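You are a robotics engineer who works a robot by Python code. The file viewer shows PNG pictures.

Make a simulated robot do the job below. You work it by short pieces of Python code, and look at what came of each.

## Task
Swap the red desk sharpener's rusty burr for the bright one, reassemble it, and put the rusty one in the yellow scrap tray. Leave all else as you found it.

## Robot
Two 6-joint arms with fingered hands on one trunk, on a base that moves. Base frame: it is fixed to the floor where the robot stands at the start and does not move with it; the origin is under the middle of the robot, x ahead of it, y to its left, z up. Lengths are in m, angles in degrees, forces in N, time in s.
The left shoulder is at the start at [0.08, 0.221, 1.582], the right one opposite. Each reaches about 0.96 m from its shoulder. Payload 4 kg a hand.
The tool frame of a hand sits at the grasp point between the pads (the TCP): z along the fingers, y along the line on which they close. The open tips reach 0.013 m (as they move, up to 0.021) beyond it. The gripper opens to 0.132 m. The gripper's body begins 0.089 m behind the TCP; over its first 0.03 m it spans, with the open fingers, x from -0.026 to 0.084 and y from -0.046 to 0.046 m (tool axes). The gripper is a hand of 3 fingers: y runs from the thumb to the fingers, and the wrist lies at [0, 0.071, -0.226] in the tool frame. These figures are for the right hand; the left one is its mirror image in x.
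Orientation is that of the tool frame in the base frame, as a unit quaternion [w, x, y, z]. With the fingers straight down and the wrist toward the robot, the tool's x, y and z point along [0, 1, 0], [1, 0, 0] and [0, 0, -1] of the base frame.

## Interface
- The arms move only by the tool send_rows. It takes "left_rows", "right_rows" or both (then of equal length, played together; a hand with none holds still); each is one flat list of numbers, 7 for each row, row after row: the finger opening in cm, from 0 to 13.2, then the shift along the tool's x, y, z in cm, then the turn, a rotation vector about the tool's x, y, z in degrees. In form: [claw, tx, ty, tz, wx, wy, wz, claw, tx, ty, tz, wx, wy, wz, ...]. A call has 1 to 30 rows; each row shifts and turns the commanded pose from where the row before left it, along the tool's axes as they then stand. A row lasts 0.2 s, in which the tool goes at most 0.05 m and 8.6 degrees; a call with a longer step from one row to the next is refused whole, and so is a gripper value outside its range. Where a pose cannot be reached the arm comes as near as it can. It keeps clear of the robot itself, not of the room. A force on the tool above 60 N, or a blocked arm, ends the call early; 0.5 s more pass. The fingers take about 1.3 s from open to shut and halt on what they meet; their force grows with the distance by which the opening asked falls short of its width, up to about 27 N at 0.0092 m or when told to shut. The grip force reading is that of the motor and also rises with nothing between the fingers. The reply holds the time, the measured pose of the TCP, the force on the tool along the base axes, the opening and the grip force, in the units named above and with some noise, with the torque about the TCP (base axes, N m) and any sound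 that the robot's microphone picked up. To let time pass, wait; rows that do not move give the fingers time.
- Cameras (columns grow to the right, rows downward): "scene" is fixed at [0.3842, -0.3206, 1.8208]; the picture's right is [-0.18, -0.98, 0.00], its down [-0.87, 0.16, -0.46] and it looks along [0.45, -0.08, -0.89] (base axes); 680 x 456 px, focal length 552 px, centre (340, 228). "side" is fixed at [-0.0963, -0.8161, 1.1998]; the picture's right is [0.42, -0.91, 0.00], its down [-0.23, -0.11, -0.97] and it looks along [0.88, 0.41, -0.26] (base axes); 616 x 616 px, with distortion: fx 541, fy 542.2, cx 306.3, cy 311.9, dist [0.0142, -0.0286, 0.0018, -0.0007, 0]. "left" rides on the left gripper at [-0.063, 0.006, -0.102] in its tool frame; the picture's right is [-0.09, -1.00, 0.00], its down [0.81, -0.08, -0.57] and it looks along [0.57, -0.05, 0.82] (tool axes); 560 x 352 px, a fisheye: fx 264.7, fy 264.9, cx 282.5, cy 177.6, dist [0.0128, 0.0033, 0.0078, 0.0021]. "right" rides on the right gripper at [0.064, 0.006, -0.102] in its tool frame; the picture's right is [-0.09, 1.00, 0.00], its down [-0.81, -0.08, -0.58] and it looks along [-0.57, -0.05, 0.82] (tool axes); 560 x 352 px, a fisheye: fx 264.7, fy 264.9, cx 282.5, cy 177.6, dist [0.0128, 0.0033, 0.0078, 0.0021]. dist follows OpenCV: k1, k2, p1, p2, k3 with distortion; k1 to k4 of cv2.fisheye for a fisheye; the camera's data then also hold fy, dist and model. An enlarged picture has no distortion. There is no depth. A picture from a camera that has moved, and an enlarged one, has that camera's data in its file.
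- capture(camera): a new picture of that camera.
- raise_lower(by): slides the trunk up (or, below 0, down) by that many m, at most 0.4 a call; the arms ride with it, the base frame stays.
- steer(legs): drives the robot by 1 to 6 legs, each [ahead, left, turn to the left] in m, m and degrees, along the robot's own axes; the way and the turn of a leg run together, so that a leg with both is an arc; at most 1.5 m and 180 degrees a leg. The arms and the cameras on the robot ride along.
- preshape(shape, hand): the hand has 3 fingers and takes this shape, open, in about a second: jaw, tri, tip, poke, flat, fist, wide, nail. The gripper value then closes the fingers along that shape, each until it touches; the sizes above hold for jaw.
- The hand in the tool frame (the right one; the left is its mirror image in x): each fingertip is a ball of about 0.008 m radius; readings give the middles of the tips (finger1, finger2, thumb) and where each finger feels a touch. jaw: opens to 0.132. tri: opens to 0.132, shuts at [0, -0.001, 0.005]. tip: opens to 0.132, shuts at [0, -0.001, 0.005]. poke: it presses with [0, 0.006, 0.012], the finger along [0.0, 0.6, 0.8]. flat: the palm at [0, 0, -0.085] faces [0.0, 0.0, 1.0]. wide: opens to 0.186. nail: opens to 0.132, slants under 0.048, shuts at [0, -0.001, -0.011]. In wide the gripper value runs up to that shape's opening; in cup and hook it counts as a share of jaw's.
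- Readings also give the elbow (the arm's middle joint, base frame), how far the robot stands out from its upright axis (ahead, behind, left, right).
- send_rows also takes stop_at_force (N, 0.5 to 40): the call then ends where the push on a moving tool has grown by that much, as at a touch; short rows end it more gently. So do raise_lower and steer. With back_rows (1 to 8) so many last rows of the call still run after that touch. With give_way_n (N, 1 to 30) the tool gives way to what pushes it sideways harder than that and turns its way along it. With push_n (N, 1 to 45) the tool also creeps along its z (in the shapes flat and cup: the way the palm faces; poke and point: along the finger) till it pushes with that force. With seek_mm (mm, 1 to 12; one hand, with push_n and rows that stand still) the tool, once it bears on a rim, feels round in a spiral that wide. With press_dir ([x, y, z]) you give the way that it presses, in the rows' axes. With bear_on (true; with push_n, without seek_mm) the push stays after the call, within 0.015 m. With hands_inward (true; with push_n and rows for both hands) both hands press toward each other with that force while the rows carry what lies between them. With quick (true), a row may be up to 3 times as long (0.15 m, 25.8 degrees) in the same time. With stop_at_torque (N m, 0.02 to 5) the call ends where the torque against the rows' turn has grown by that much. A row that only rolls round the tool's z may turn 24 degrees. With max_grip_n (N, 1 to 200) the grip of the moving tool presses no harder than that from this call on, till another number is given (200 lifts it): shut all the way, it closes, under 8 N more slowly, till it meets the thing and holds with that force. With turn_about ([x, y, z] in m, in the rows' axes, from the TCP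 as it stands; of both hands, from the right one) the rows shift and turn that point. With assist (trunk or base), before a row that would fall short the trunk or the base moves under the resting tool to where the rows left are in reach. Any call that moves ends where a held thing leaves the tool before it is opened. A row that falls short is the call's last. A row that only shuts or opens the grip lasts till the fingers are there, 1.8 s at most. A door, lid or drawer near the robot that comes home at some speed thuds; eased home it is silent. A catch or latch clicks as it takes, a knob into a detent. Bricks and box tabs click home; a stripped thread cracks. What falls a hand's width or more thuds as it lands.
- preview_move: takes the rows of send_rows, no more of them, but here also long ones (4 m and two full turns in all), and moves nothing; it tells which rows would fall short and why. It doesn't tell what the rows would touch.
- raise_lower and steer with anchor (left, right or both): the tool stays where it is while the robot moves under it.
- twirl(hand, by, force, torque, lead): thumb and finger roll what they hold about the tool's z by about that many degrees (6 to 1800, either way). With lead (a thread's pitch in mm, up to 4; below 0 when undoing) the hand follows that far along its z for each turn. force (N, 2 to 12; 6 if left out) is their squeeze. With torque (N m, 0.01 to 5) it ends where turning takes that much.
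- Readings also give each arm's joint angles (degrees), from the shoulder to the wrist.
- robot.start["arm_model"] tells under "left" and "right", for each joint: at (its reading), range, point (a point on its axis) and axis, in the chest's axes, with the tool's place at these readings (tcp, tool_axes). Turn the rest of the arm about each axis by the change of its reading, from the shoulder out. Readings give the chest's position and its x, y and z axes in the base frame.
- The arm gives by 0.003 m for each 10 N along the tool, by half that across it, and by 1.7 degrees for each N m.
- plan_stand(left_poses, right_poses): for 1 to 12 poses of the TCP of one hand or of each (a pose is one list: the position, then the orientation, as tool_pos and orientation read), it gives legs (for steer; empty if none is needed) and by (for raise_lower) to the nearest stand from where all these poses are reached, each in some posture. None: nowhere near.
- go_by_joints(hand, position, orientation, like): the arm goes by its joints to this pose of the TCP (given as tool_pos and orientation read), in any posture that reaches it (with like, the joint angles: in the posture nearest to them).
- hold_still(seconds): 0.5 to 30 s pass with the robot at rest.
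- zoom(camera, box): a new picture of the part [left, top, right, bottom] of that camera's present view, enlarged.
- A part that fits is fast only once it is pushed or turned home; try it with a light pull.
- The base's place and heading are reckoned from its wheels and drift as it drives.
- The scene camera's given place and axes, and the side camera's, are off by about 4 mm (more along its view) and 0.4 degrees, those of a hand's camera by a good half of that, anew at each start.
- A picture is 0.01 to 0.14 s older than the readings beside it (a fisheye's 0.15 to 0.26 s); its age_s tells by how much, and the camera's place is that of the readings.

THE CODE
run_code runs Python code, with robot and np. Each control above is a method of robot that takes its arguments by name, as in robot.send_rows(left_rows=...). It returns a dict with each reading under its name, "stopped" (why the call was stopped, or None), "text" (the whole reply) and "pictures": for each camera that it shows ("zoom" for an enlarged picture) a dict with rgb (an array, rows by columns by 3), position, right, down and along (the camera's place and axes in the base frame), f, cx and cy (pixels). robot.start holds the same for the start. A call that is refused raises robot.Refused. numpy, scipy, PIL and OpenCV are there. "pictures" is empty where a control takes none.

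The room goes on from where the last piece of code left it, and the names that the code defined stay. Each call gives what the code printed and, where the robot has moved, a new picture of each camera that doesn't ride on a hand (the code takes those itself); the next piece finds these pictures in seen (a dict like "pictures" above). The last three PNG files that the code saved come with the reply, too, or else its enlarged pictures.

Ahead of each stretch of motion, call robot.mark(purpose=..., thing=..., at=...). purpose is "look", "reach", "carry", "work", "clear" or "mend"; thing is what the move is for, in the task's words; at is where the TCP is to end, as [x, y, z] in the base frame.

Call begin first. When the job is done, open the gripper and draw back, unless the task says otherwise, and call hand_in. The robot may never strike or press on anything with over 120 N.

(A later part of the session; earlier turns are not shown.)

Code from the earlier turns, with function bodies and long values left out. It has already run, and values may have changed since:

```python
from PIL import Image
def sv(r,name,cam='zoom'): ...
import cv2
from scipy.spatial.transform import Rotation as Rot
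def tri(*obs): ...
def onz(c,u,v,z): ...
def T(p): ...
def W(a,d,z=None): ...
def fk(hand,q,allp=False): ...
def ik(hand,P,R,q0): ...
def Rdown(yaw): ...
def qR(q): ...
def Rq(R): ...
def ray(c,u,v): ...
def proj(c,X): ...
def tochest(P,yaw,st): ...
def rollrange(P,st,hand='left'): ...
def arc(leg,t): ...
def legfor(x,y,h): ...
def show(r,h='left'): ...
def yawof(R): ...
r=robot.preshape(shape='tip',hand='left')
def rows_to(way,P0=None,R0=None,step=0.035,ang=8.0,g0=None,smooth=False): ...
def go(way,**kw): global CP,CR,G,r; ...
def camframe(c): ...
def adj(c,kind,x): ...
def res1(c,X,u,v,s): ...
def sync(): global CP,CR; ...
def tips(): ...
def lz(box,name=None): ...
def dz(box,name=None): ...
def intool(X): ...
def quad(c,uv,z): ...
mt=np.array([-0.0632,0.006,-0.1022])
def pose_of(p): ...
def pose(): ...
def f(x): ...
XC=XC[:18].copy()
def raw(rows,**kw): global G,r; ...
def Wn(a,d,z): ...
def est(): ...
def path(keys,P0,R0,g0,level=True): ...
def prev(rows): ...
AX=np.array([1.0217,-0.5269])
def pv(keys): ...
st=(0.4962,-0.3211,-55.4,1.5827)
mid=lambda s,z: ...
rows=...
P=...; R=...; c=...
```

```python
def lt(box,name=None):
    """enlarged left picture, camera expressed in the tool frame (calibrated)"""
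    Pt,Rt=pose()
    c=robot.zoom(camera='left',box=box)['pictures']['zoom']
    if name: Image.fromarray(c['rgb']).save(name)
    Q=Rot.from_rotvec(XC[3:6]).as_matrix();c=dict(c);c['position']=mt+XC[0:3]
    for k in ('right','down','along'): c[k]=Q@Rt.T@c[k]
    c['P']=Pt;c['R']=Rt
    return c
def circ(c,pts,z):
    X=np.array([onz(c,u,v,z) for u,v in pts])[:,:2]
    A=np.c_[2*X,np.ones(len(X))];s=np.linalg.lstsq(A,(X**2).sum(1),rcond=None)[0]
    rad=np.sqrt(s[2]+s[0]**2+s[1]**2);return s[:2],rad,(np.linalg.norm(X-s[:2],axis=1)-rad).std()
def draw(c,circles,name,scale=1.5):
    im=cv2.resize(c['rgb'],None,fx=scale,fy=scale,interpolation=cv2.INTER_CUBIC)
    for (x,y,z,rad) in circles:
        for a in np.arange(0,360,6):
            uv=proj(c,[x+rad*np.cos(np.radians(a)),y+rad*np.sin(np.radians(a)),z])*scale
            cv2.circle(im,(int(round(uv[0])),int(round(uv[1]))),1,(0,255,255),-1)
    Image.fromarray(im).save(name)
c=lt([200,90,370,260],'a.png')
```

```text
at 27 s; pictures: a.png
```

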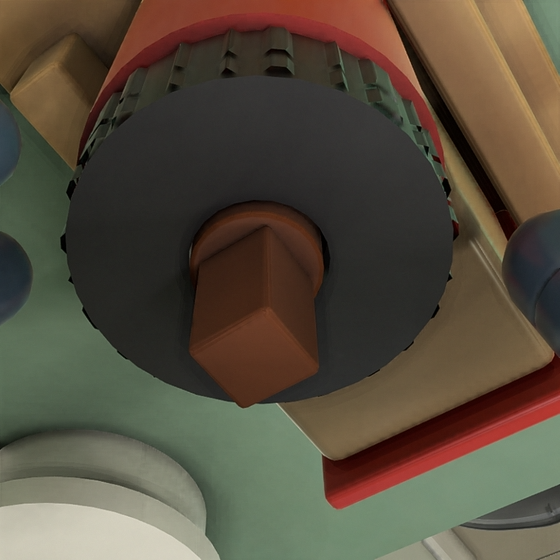

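```python
pts=[(67,243),(85,170),(160,96),(262,76),(360,104),(430,172),(452,245),(420,332),(340,388),(200,396),(110,338)]
for z in (-.0005,-.002,-.0035): print(z,circ(c,pts,z))
for z in (-.024,-.0255): quad_=np.array([onz(c,u,v,z) for u,v in [(267,304),(320,366),(245,409),(189,349)]]);print(z,quad_.mean(0),[np.linalg.norm(quad_[i]-quad_[i-1]).round(4) for i in range(4)])
cc,rad,_=circ(c,pts,-.002);draw(c,[(*cc,-.002,rad),(0,0,-.002,rad)],'a.png')
print(c['P']+c['R']@[*cc,-.002])
```

```text
-0.0005 (array([0.0019, 0.0002]), np.float64(0.02878925585306651), np.float64(0.00027837926546196294))
-0.002 (array([0.0009, 0.0002]), np.float64(0.02836876209182086), np.float64(0.0002743132783109134))
-0.0035 (array([-0.0001,  0.0003]), np.float64(0.027948268330575215), np.float64(0.00027024729115985896))
-0.024 [ 0.0012  0.0005 -0.024 ] [np.float64(0.0121), np.float64(0.0119), np.float64(0.0123), np.float64(0.0123)]
-0.0255 [-0.0001  0.0005 -0.0255] [np.float64(0.0118), np.float64(0.0117), np.float64(0.012), np.float64(0.0121)]
[ 1.0212 -0.5264  0.8773]
at 27 s; pictures: a.png
```

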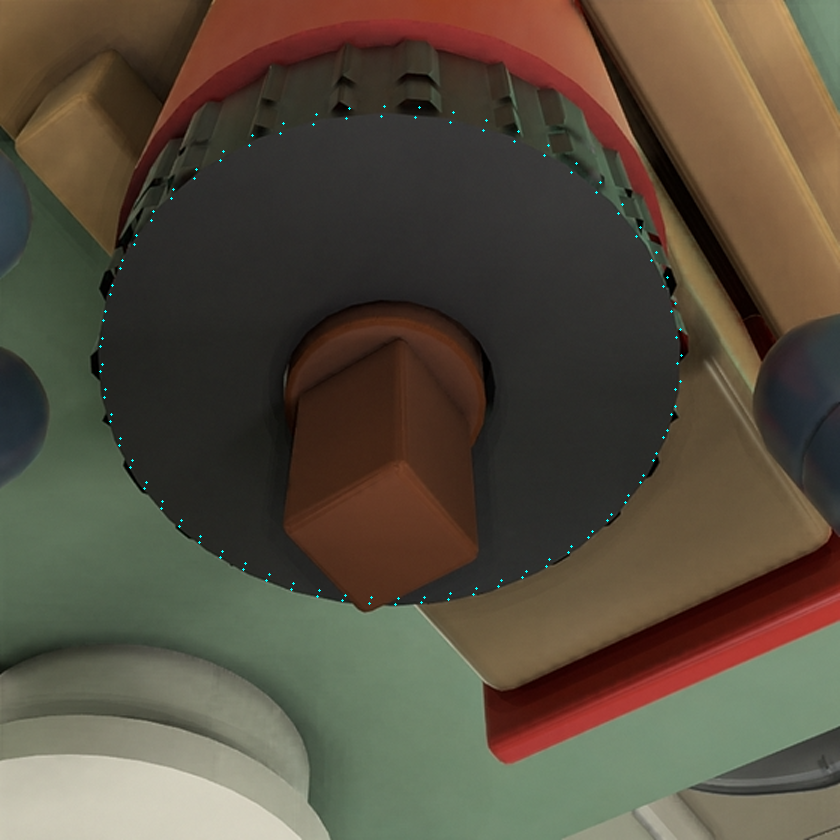

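```python
robot.mark(purpose='work',thing='cap of the red desk sharpener',at=[*AX.tolist(),.874])
raw([[6.4,.05,0,.08,0,0,0],[0,0,0,0,0,0,0],[0,0,0,0,0,0,0],[0,0,0,0,0,0,0]],max_grip_n=200)
print(r['left_fingertips'])
c0=lt([200,90,370,260],'a.png')
if np.linalg.norm(r['left_contact_force'])<8:
    raw([[0,0,0,0,0,0,-2.5]]*4,stop_at_torque=1.3)
    c=lt([200,90,370,260],'b.png');d=dz([355,285,445,385],'c.png')
```

```text
t 28.9 stop None | pos [ 1.0224 -0.5253  0.8722] yaw -11.6 F [0.6, 2.2, -0.2] M [-0.01, -0.12, 0.0] w 0.047 g 27.2
{'left_mean force': [-0.01, 0.66, 0.17], 'left_touch': [[-0.0102, 0.0263, 0.0055], [0.0093, 0.025, 0.0042], [-0.0014, -0.0259, 0.0031]], 'right_mean force': [0.06, 0.0, 0.05], "left joints allow a turn about the tool's z of": [200.0, -140.0]}
[[-0.0124, 0.0323, 0.0049], [0.0109, 0.0302, 0.0052], [0.0002, -0.0321, 0.0026]]
t 30.1 stop None | pos [ 1.0223 -0.5255  0.8724] yaw -2.8 F [0.5, 3.1, 0.9] M [0.01, -0.13, -0.29] w 0.047 g 26.9
{'left_touch': [[-0.0105, 0.0258, 0.0051], [0.0109, 0.025, 0.0051], [-0.0007, -0.0271, 0.0029]], "left joints allow a turn about the tool's z of": [210.0, -130.0]}
at 30 s; pictures: scene, side, a.png, b.png, c.png
```

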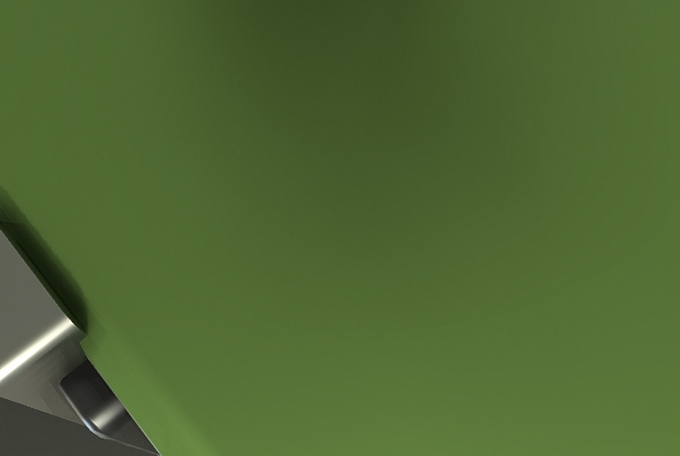

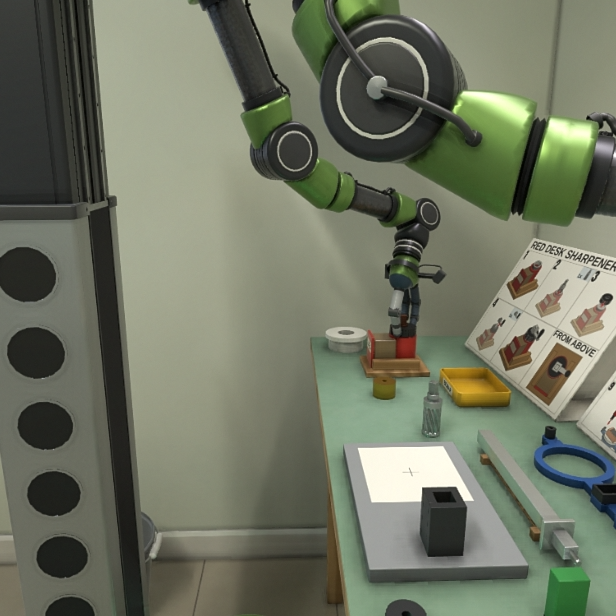

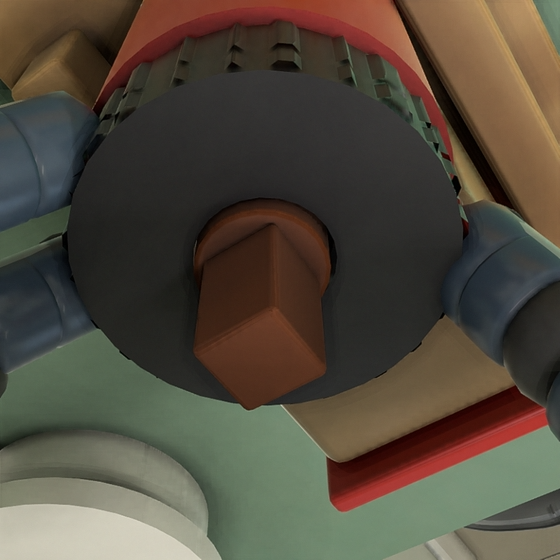

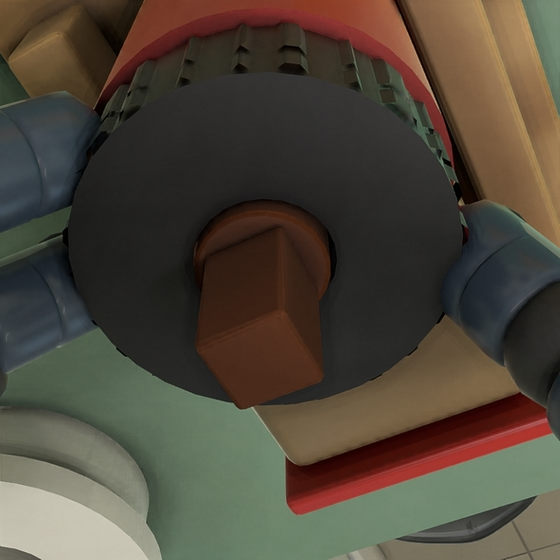

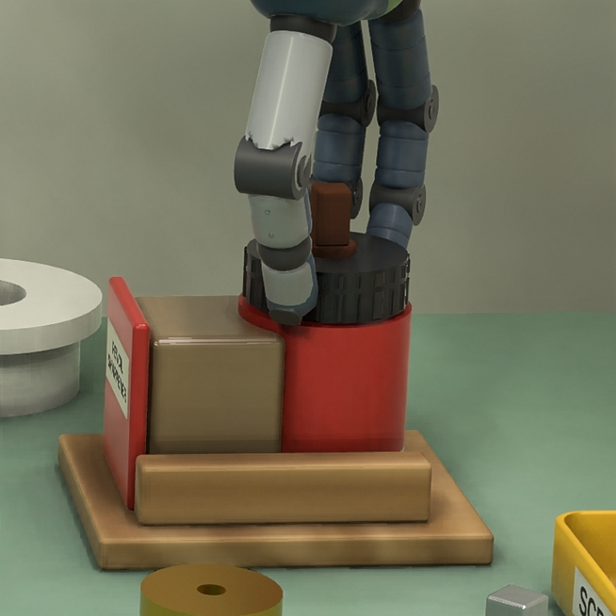

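```python
d0=dz([380,305,426,351],'a.png')
raw([[0,0,0,-.0055,0,0,-8.2]]*15,stop_at_torque=0.9)
print(r['left_fingertips'],r['left_joint angles'])
c=lt([200,90,370,260],'b.png');d=dz([380,305,426,351],'c.png')
```

```text
t 33.7 stop None | pos [ 1.0199 -0.5279  0.8751] yaw 121.1 F [-2.8, -4.1, -1.9] M [0.16, 0.07, 0.0] w 0.0469 g 27.2
{'left_touch': [[-0.011, 0.0256, 0.0047], [0.0092, 0.024, 0.0051], [-0.001, -0.0268, 0.0022]], "left joints allow a turn about the tool's z of": [340.0, -10.0]}
[[-0.0123, 0.0318, 0.0045], [0.0123, 0.0294, 0.0047], [0.0004, -0.0329, 0.0032]] [16.6, -4.4, 0.0, 83.1, 20.0, -41.7, 149.4]
at 34 s; pictures: scene, side, a.png, b.png, c.png
```

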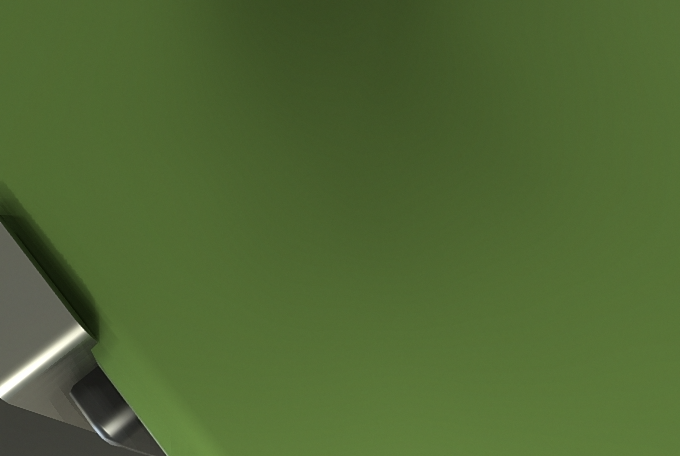

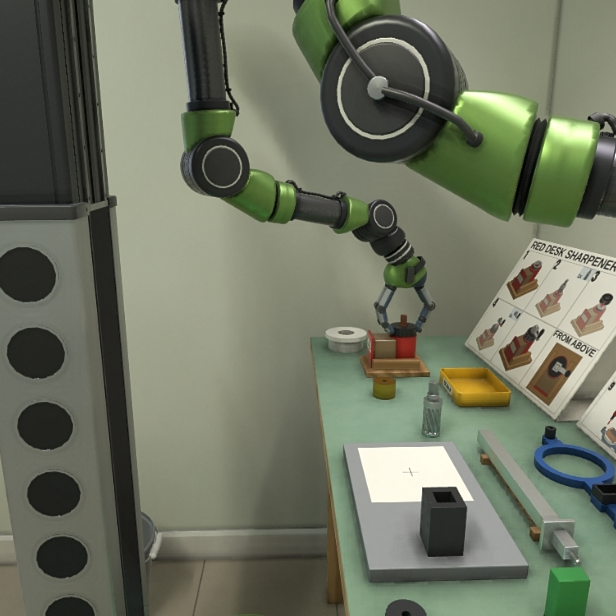

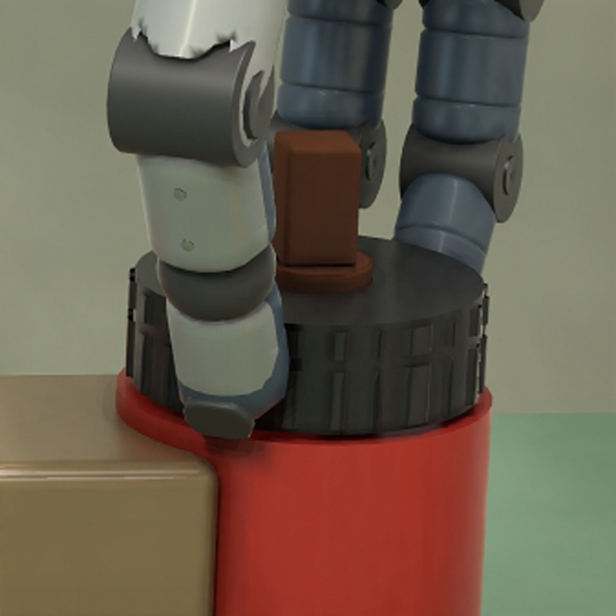

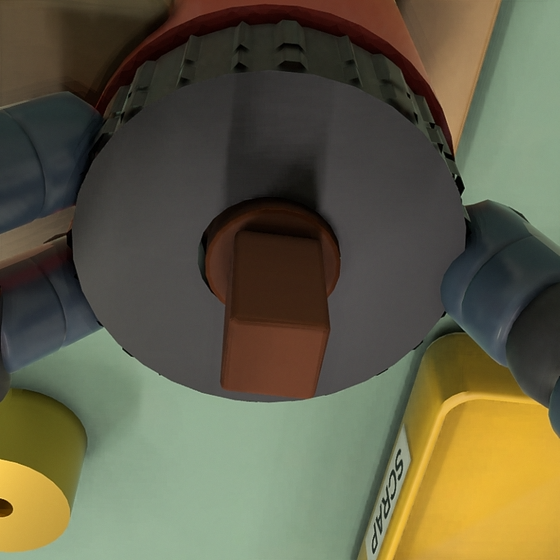

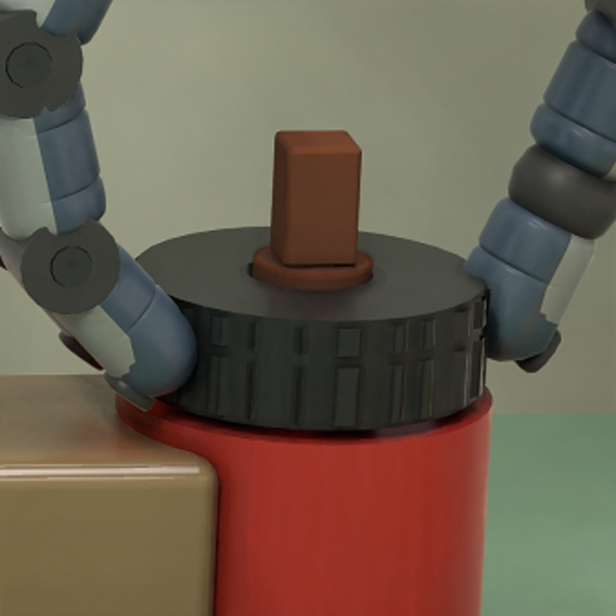

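```python
TURN=131
prof=[6,14]+[20]*14+[14,6]   # 320 degrees
rows=[[7.0,0,0,0,0,0,0]]+[[7.0,0,0,0,0,0,a] for a in prof]
if prev(rows):
    robot.mark(purpose='work',thing='cap of the red desk sharpener',at=[*AX.tolist(),.875])
    raw(rows)
    P,R=est();print(P,R[:,2],r['left_joint angles'])
    c=lt([200,90,370,260],'a.png');d=dz([355,285,445,385],'b.png')
```

```text
every row is in reach
t 39.8 stop None | pos [ 1.0221 -0.5266  0.8754] yaw 161.0 F [0.5, -0.4, -0.2] M [0.03, 0.02, 0.0] w 0.0697 g 0.0
{"left joints allow a turn about the tool's z of": [20.0, -330.0]}
[ 1.021  -0.5263  0.8761] [ 0.0017 -0.005  -1.    ] [8.5, -4.0, 0.0, 83.0, -25.1, -44.8, -139.4]
at 40 s; pictures: scene, side, a.png, b.png
```

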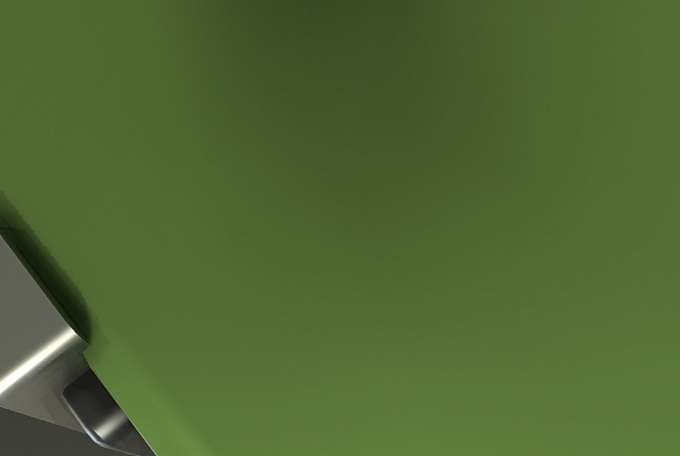

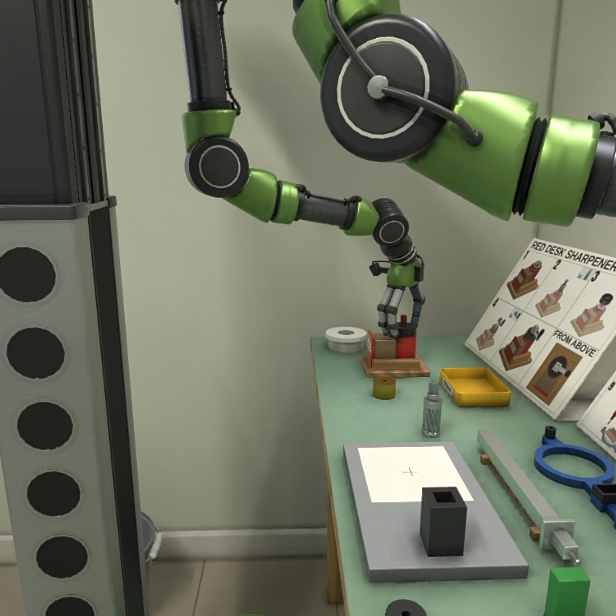

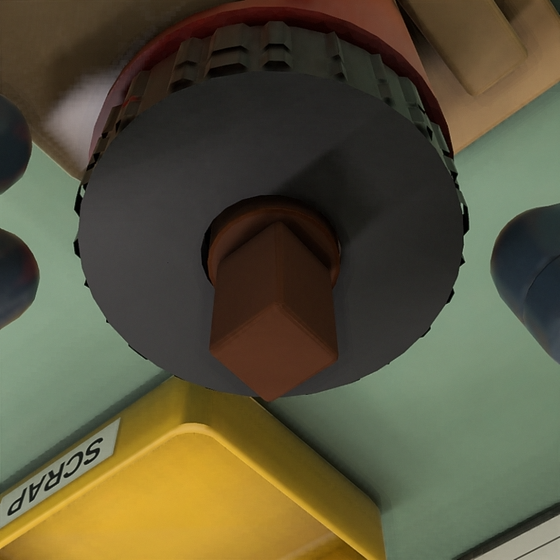

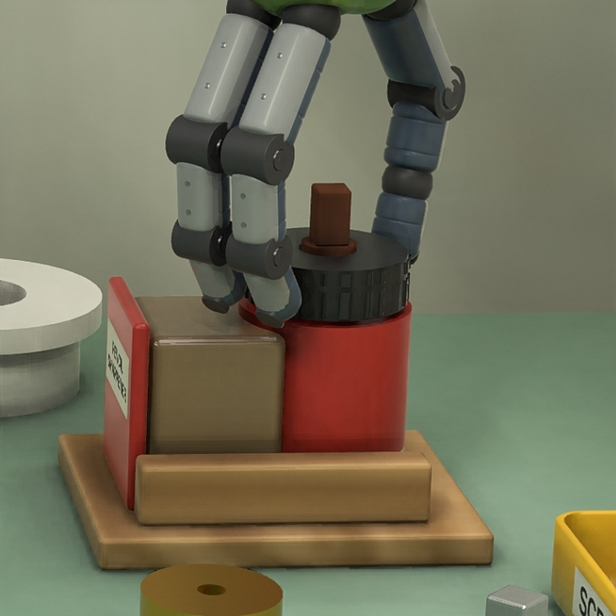

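```python
raw([[6.4,0,-.08,0,0,0,0],[0,0,0,0,0,0,0]],max_grip_n=20)
def stroke(angles,pitch=.3,extra=0,g=0,**kw):
    tot=sum(abs(a) for a in angles)
    rows=[[g,0,0,a/360*pitch-extra*abs(a)/tot,0,0,a] for a in angles]
    return raw(rows,**kw)
try:
    stroke([-6]+[-12]*13,extra=.08,stop_at_torque=.8);TURN+=162
except robot.Refused as e:
    print(e);stroke([-8.1]*20,extra=.08,stop_at_torque=.8);TURN+=162
c=lt([200,90,370,260],'a.png');d=dz([380,305,426,351],'c.png')
```

```text
t 41.7 stop None | pos [ 1.0236 -0.5265  0.8768] yaw 161.4 F [0.9, 0.0, -0.1] M [0.0, 0.03, 0.01] w 0.0478 g 20.4
{'left_touch': [[-0.0102, 0.0251, 0.0053], [0.0101, 0.0254, 0.005], [0.0003, -0.027, 0.0034]], "left joints allow a turn about the tool's z of": [20.0, -330.0]}
t 45.1 stop None | pos [ 1.0219 -0.5282  0.877 ] yaw -37.0 F [-0.5, -1.8, -5.1] M [-0.08, -0.04, -0.05] w 0.0476 g 20.0
{'left_touch': [[-0.0101, 0.0257, 0.0054], [0.0099, 0.0251, 0.0046], [0.0014, -0.0277, 0.0038]], "left joints allow a turn about the tool's z of": [180.0, -170.0]}
at 45 s; pictures: scene, side, a.png, c.png
```

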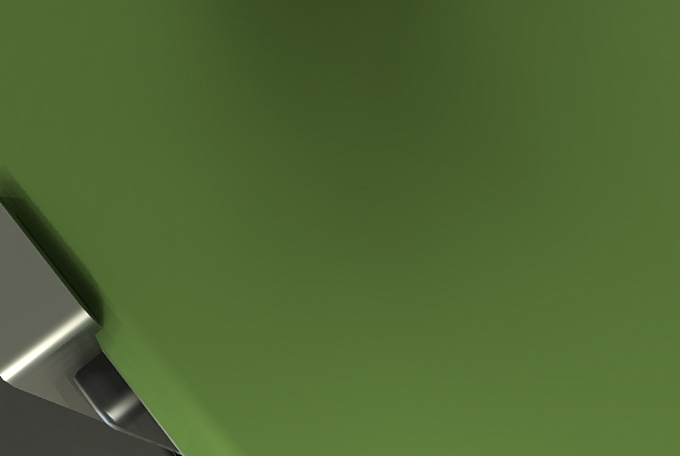

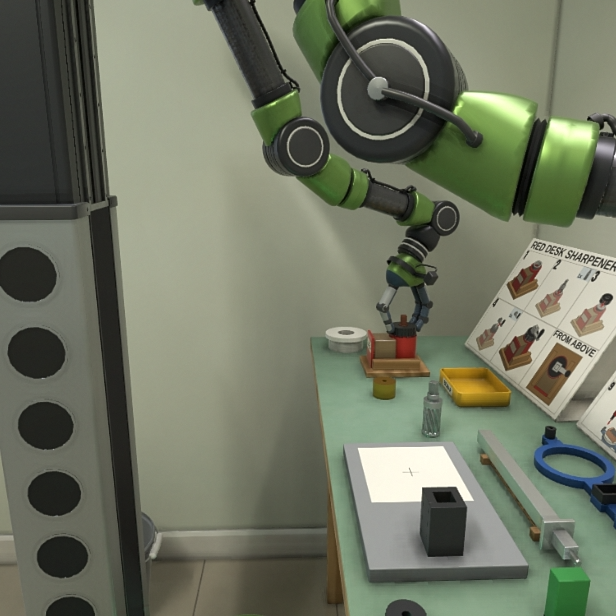

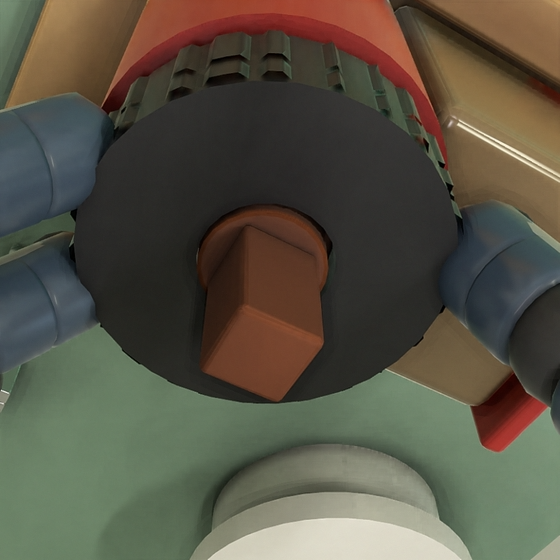

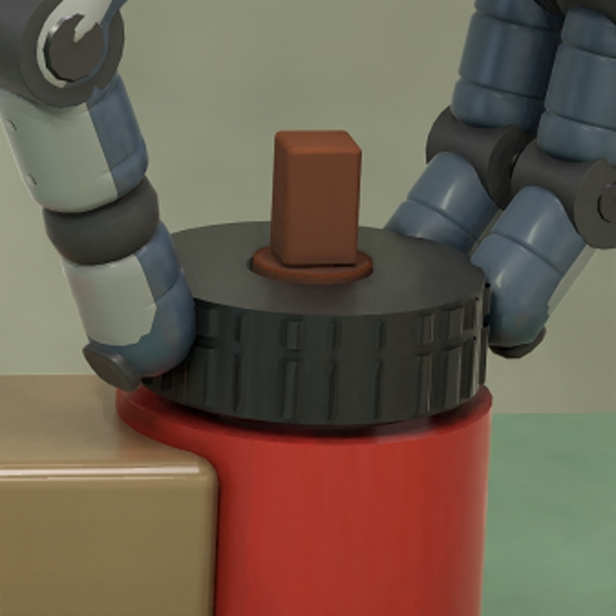

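```python
stroke([-6]+[-12]*12+[-8],pitch=.23,stop_at_torque=.8);TURN+=158
c=lt([200,90,370,260],'a.png');d=dz([380,305,426,351],'c.png')
```

```text
t 48.5 stop None | pos [ 1.0229 -0.5264  0.8781] yaw 121.2 F [3.1, -0.5, -0.6] M [0.04, -0.03, -0.05] w 0.0475 g 20.0
{'left_touch': [[-0.0095, 0.0249, 0.0042], [0.0105, 0.025, 0.0052], [0.0016, -0.028, 0.004]], "left joints allow a turn about the tool's z of": [340.0, -10.0]}
at 49 s; pictures: scene, side, a.png, c.png
```

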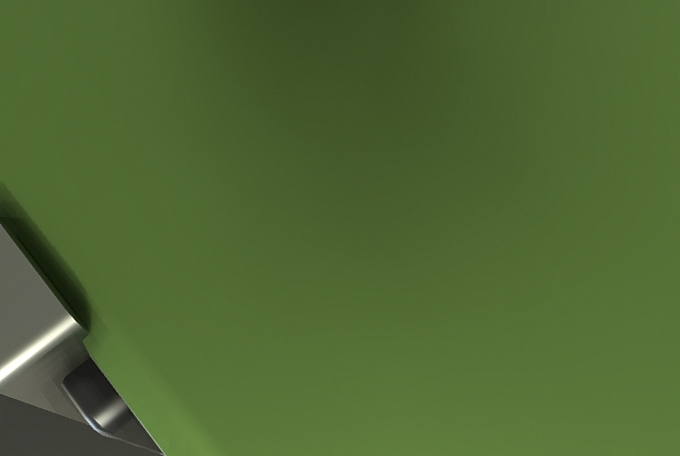

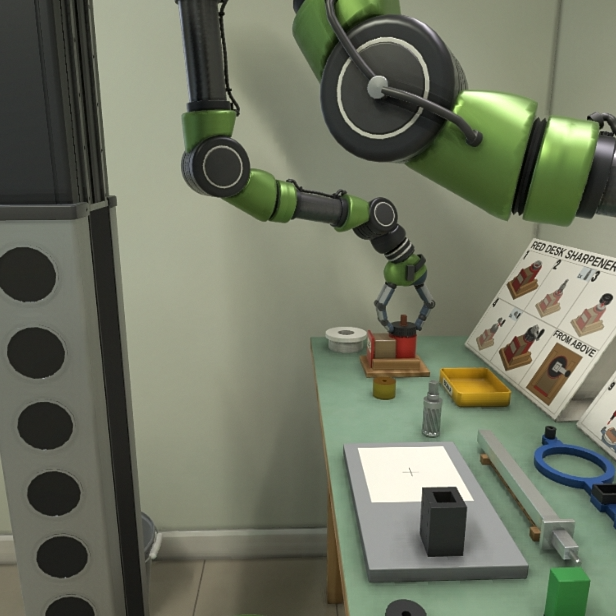

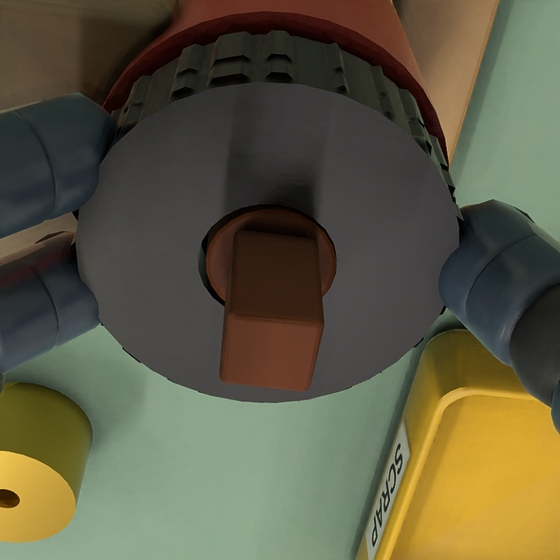

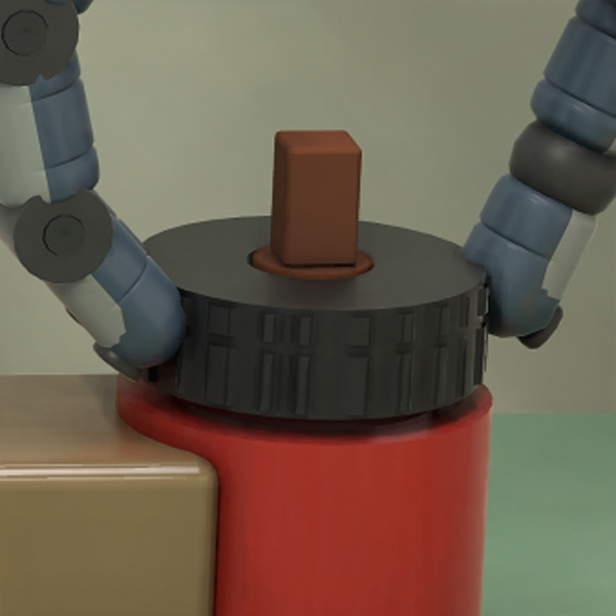

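```python
raw([[0,0,0,-.15,0,0,0]]*3,stop_at_force=5)
d=dz([380,305,426,351],'c.png')
```

```text
t 49.6 stop stopped in row 3 (left hand): the force on the tool changed by as much as was asked; the commanded pose now lies on the row's line, as far along as the tool got | pos [ 1.0228 -0.5264  0.878 ] yaw 121.5 F [4.0, 0.2, -2.1] M [-0.03, -0.02, -0.05] w 0.0475 g 20.1
{'left_touch': [[-0.0095, 0.0247, 0.0058], [0.0106, 0.0253, 0.0051], [0.0005, -0.0282, 0.0038]], "left joints allow a turn about the tool's z of": [340.0, -10.0], 'stopped in row 3 (left hand)': "the force on the tool changed by as much as was asked; the commanded pose now lies on the row's line, as far along as the tool got"}
at 50 s; pictures: scene, side, c.png
```

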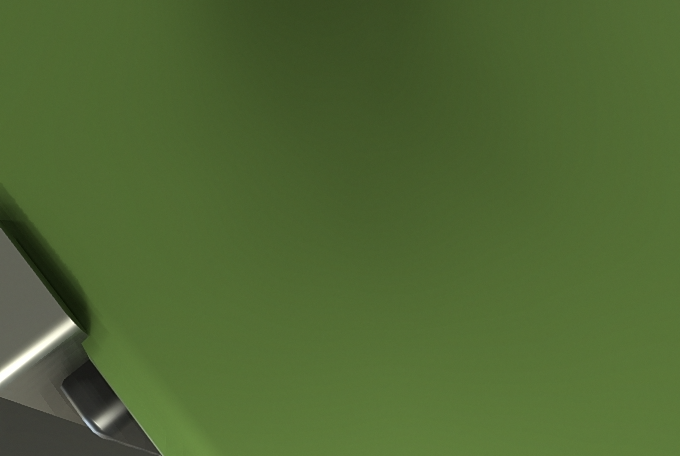

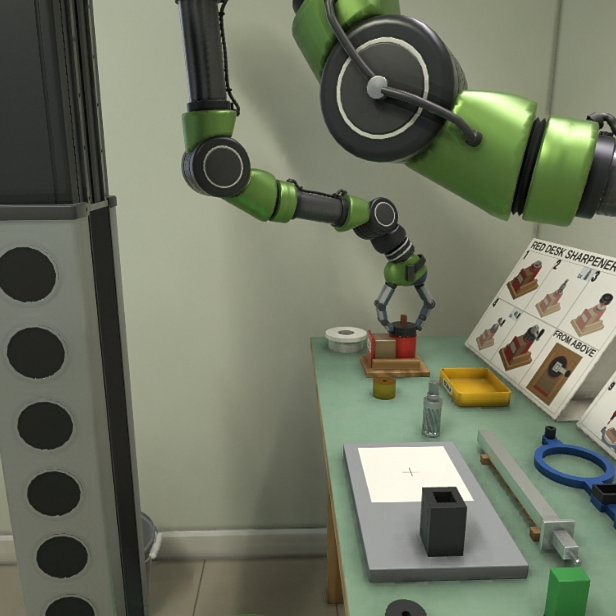

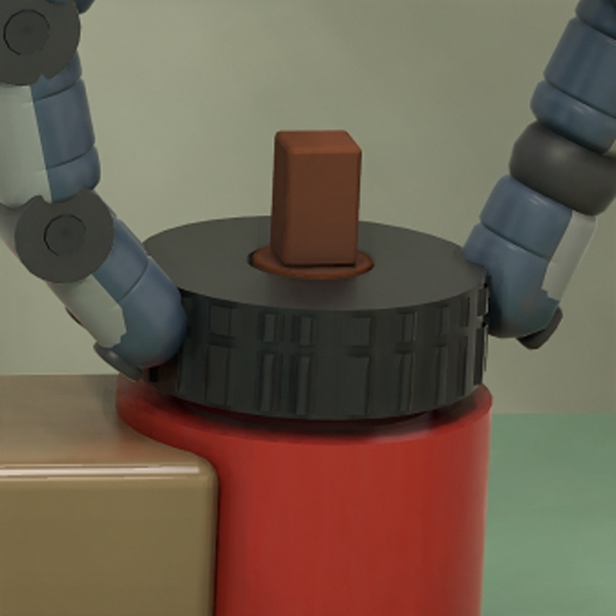

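```python
P,R=est();sh=R.T@np.array([.04,0,-.08])
raw([[7.0,*sh,0,0,0]]+[[7.0,0,0,0,0,0,a] for a in prof]+[[0,0,0,0,0,0,0]],max_grip_n=20)
P,R=est();print(P,R[:,2])
if r['left_grasp_force']>15 and np.linalg.norm(r['left_contact_force'])<7:
    stroke([-6]+[-12]*12+[-8],pitch=.25,extra=.07,stop_at_torque=.8);TURN+=158
c=lt([200,90,370,260],'a.png');d=dz([380,305,426,351],'c.png');print(TURN)
```

```text
t 57.0 stop None | pos [ 1.0248 -0.5281  0.8787] yaw 161.2 F [3.1, -2.1, 0.6] M [0.0, 0.09, 0.02] w 0.0475 g 20.5
{'left_touch': [[-0.0091, 0.0275, 0.0049], [0.0094, 0.0272, 0.0055], [-0.0005, -0.0252, 0.0031]], "left joints allow a turn about the tool's z of": [20.0, -330.0]}
[ 1.0235 -0.5273  0.8784] [-0.0033 -0.0069 -1.    ]
t 60.3 stop None | pos [ 1.0223 -0.5259  0.8797] yaw -41.0 F [-0.5, -1.7, -0.8] M [-0.05, -0.03, -0.02] w 0.0468 g 19.4
{'left_touch': [[-0.0088, 0.0259, 0.0055], [0.0095, 0.0265, 0.0051], [-0.0003, -0.0256, 0.0036]], "left joints allow a turn about the tool's z of": [170.0, -170.0]}
609
at 60 s; pictures: scene, side, a.png, c.png
```

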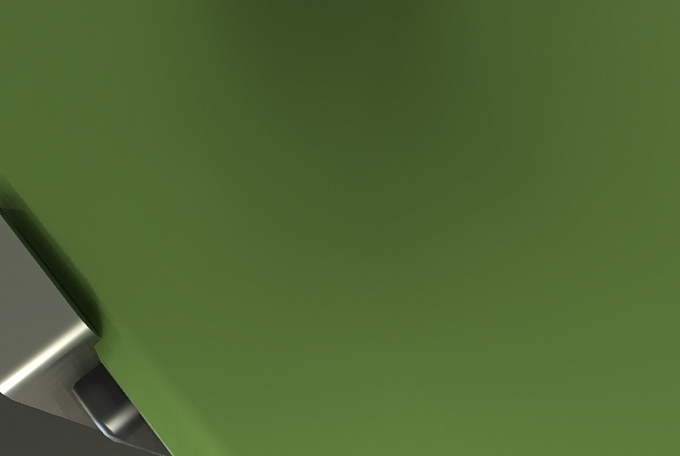

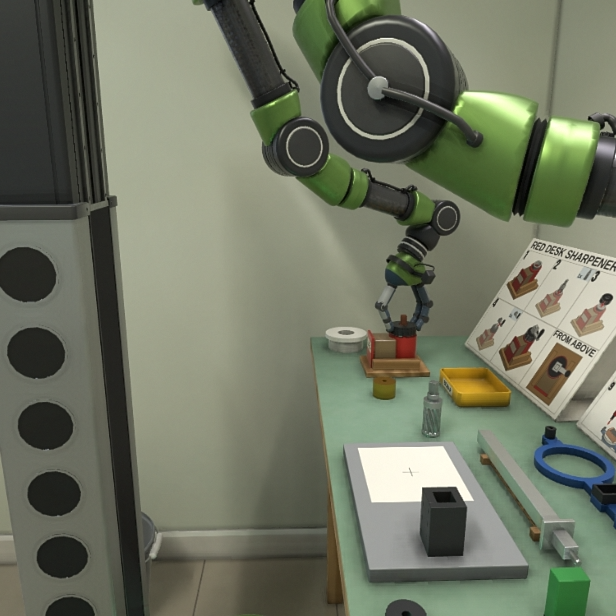

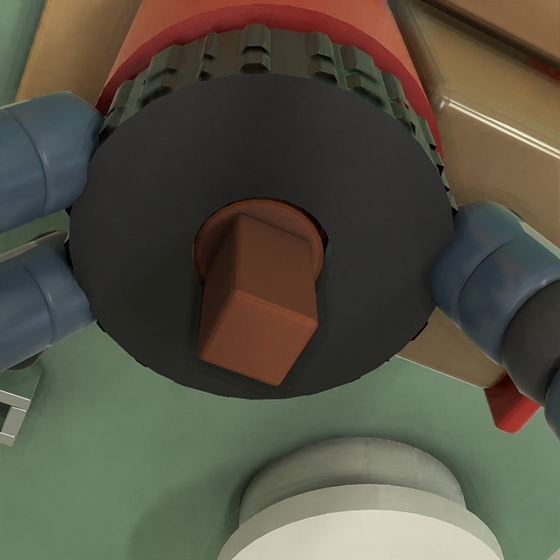

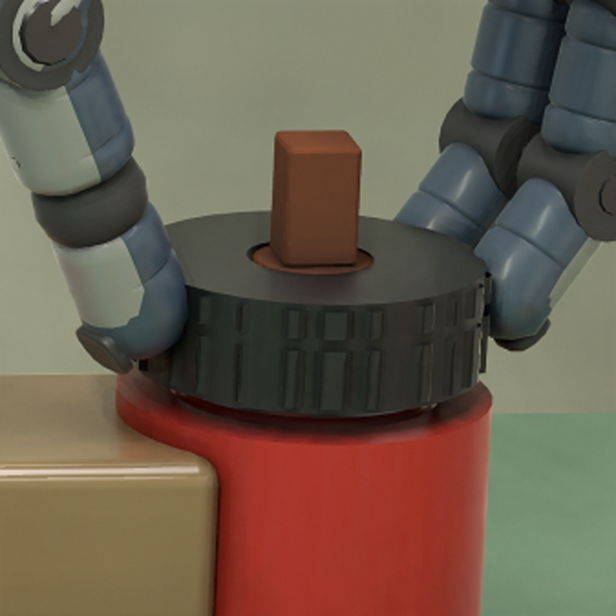

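```python
stroke([-6]+[-12]*12+[-8],pitch=.25,extra=.18,stop_at_torque=.8);TURN+=158
c=lt([200,90,370,260],'a.png');d=dz([380,305,426,351],'c.png');print(TURN)
```

```text
t 63.7 stop None | pos [ 1.0223 -0.5267  0.8806] yaw 117.1 F [2.2, -3.9, -4.4] M [0.03, 0.0, -0.04] w 0.0465 g 19.7
{'left_touch': [[-0.0084, 0.0268, 0.0053], [0.0087, 0.0261, 0.0054], [-0.0003, -0.0271, 0.0042]], "left joints allow a turn about the tool's z of": [330.0, -10.0]}
767
at 64 s; pictures: scene, side, a.png, c.png
```

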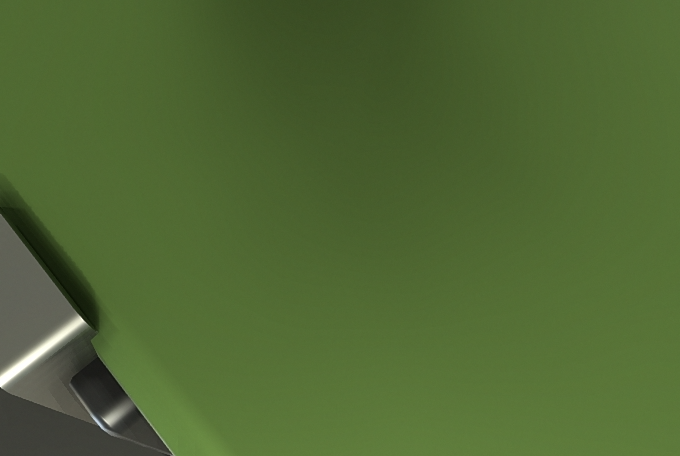

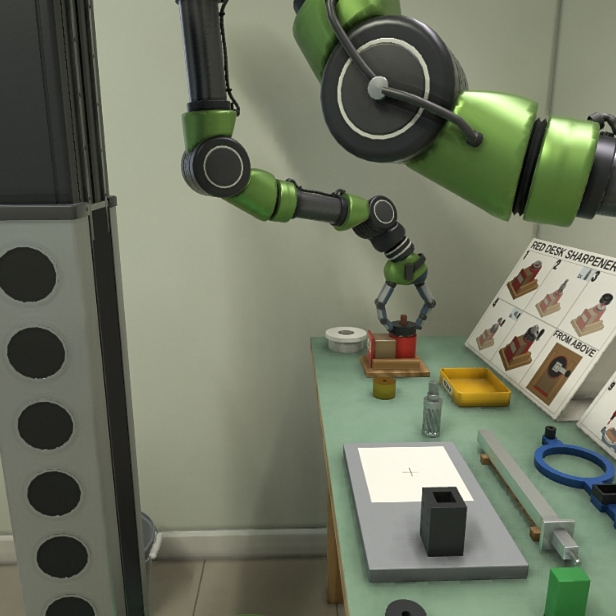

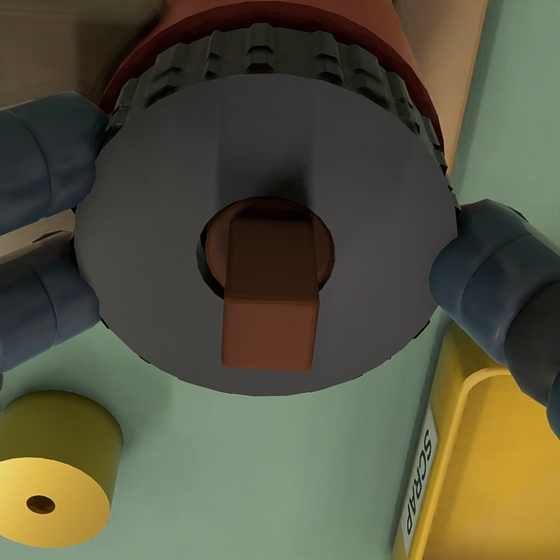

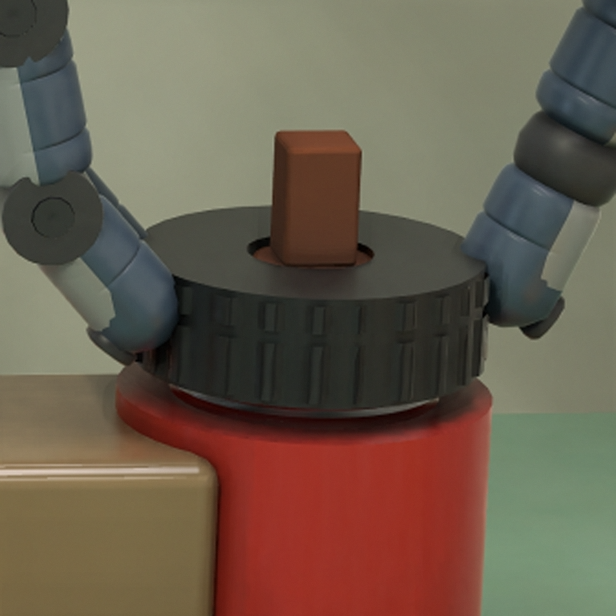

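```python
P,R=est();sh=R.T@np.array([.02,-.04,-.33])
raw([[7.0,*sh,0,0,0]]+[[7.0,0,0,0,0,0,a] for a in prof]+[[0,0,0,0,0,0,0]],max_grip_n=20)
P,R=est();print(P,R[:,2])
if r['left_grasp_force']>15 and np.linalg.norm(r['left_contact_force'])<7:
    stroke([-6]+[-12]*12+[-8],pitch=.22,extra=.13,stop_at_torque=.8);TURN+=158
c=lt([200,90,370,260],'a.png');d=dz([380,305,426,351],'c.png');print(TURN)
```

```text
t 69.5 stop None | pos [ 1.0235 -0.5281  0.8786] yaw 157.3 F [0.9, -1.6, 0.6] M [0.01, 0.03, -0.03] w 0.0478 g 20.1
{'left_touch': [[-0.0113, 0.0252, 0.0047], [0.0093, 0.0258, 0.0049], [-0.0011, -0.0274, 0.0025]], "left joints allow a turn about the tool's z of": [10.0, -330.0]}
[ 1.0227 -0.5274  0.8785] [-0.0009 -0.005  -1.    ]
t 72.9 stop None | pos [ 1.0221 -0.5274  0.8797] yaw -45.0 F [-1.8, -0.3, -3.6] M [-0.04, -0.07, -0.03] w 0.0475 g 19.5
{'left_touch': [[-0.0112, 0.0265, 0.005], [0.01, 0.026, 0.0046], [-0.0008, -0.0272, 0.0032]], "left joints allow a turn about the tool's z of": [170.0, -170.0]}
925
at 73 s; pictures: scene, side, a.png, c.png
```

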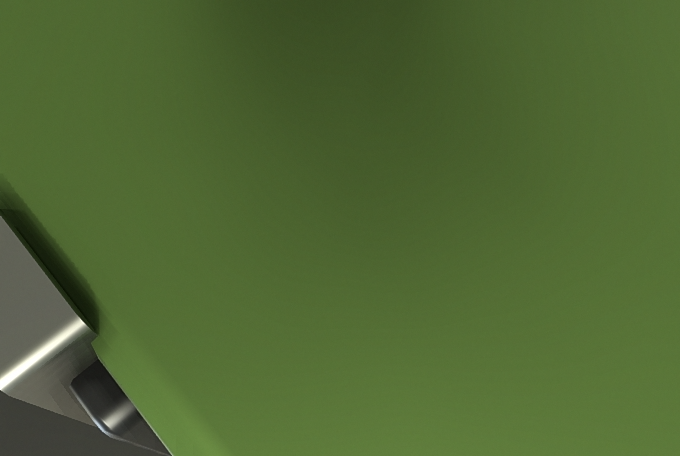

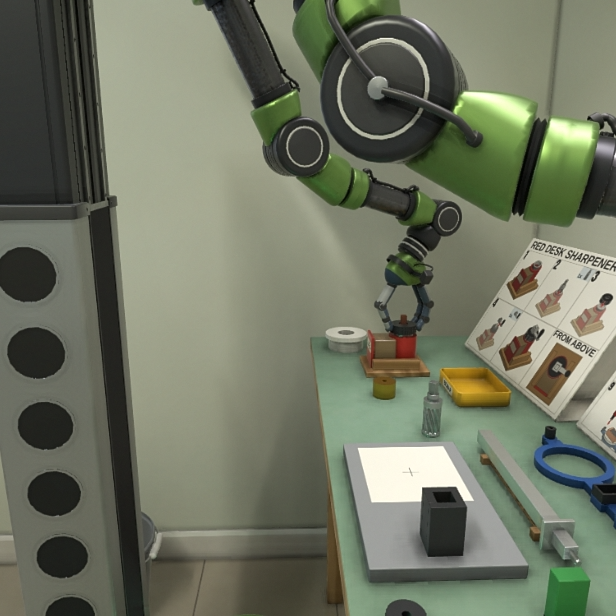

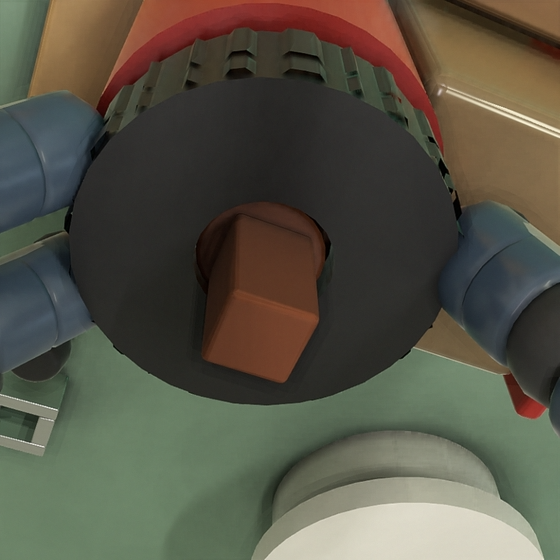

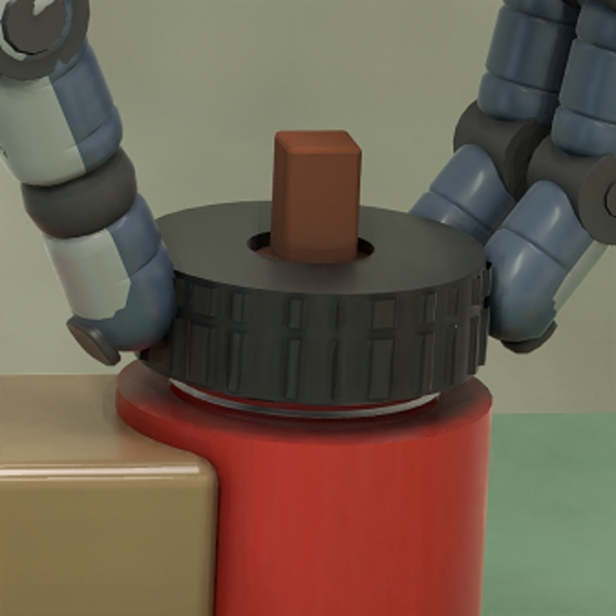

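```python
stroke([-6]+[-12]*13+[-4],pitch=.22,extra=.08,stop_at_torque=.8);TURN+=166
c=lt([200,90,370,260],'a.png');d=dz([380,305,426,351],'c.png');print(TURN)
```

```text
t 76.5 stop None | pos [ 1.022  -0.5274  0.8815] yaw 121.3 F [-0.1, -0.7, 0.0] M [0.0, 0.01, -0.02] w 0.0469 g 20.4
{'left_touch': [[-0.0112, 0.0251, 0.005], [0.0098, 0.0249, 0.005], [-0.0008, -0.0265, 0.0033]], "left joints allow a turn about the tool's z of": [330.0, -10.0]}
1091
at 77 s; pictures: scene, side, a.png, c.png
```

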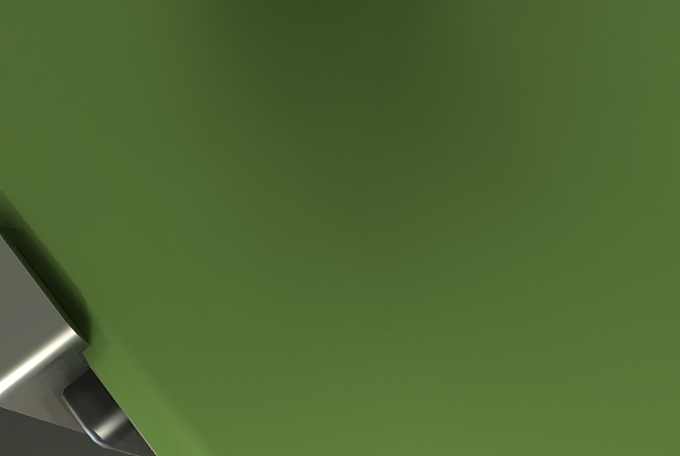

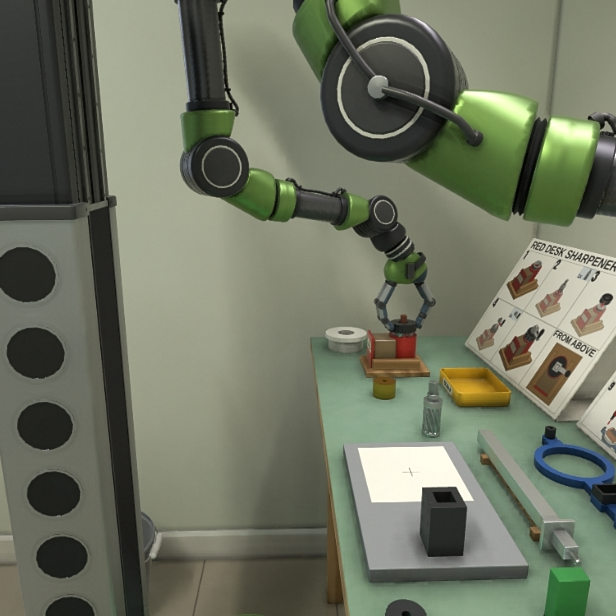

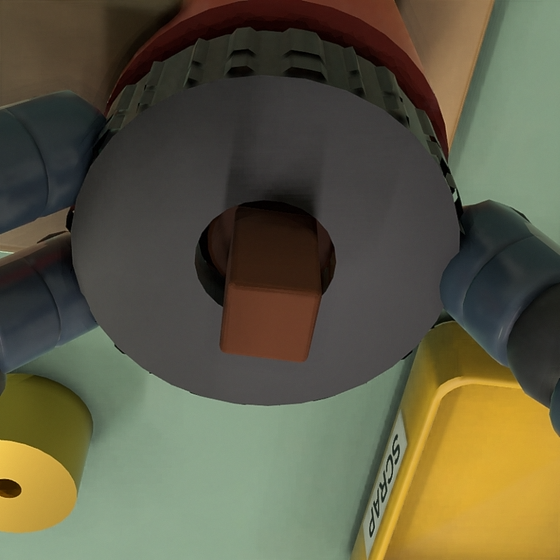

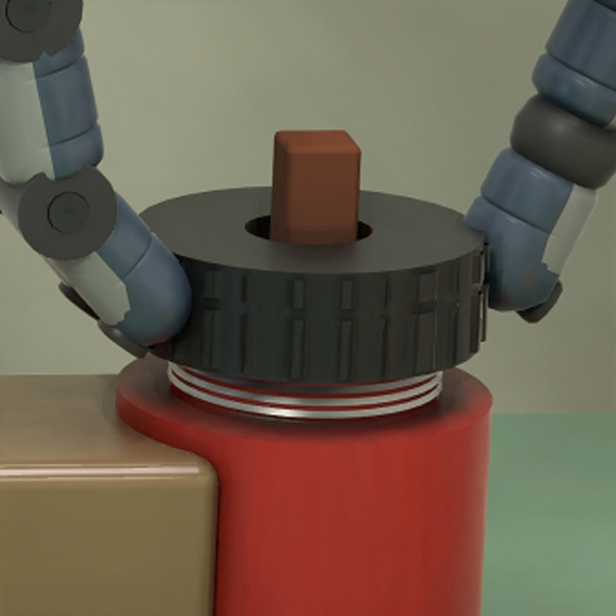

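```python
P,R=est();print(P,R[:,2]);CAPOFF=(P.copy(),R.copy());REF_cap=c;Image.fromarray(c['rgb']).save('ref_cap.png')
CS=Wn(-.465,.078,.796)
mid=lambda s,z:[*(P[:2]*(1-s)+CS[:2]*s),z]
rows=path([(1,mid(0,P[2]+.006),0,0),(3,mid(0,.912),0,0),(4,mid(0,.925),-1,0),(6,mid(.2,.935),-12,0),(9,mid(.68,.905),-34,0),(12,mid(.97,.85),-50,0),(14,mid(1,.815),-52,0),(15,mid(1,.806),-52,0)],P,R,0)
if prev(rows+[[0,0,0,1.5,0,0,0]]):
    robot.mark(purpose='carry',thing='cap of the red desk sharpener',at=CS.tolist())
    raw(rows)
    c=lt([130,0,440,330],'a.png');d=dz([340,340,450,450],'b.png');d2=dz([380,305,426,351],'c.png')
```

```text
[ 1.0213 -0.5268  0.8821] [-0.0064 -0.0045 -1.    ]
rows 15 max step cm 4.65 max turn 7.84
every row is in reach
t 80.5 stop None | pos [ 0.7704 -0.5274  0.8048] yaw 69.3 F [-0.3, 0.0, 0.1] M [-0.05, 0.01, -0.02] w 0.0469 g 20.1
{'left_touch': [[-0.01, 0.0273, 0.0051], [0.0099, 0.0249, 0.005], [-0.0017, -0.0266, 0.0019]], "left joints allow a turn about the tool's z of": [320.0, -20.0]}
at 81 s; pictures: scene, side, a.png, b.png, c.png
```

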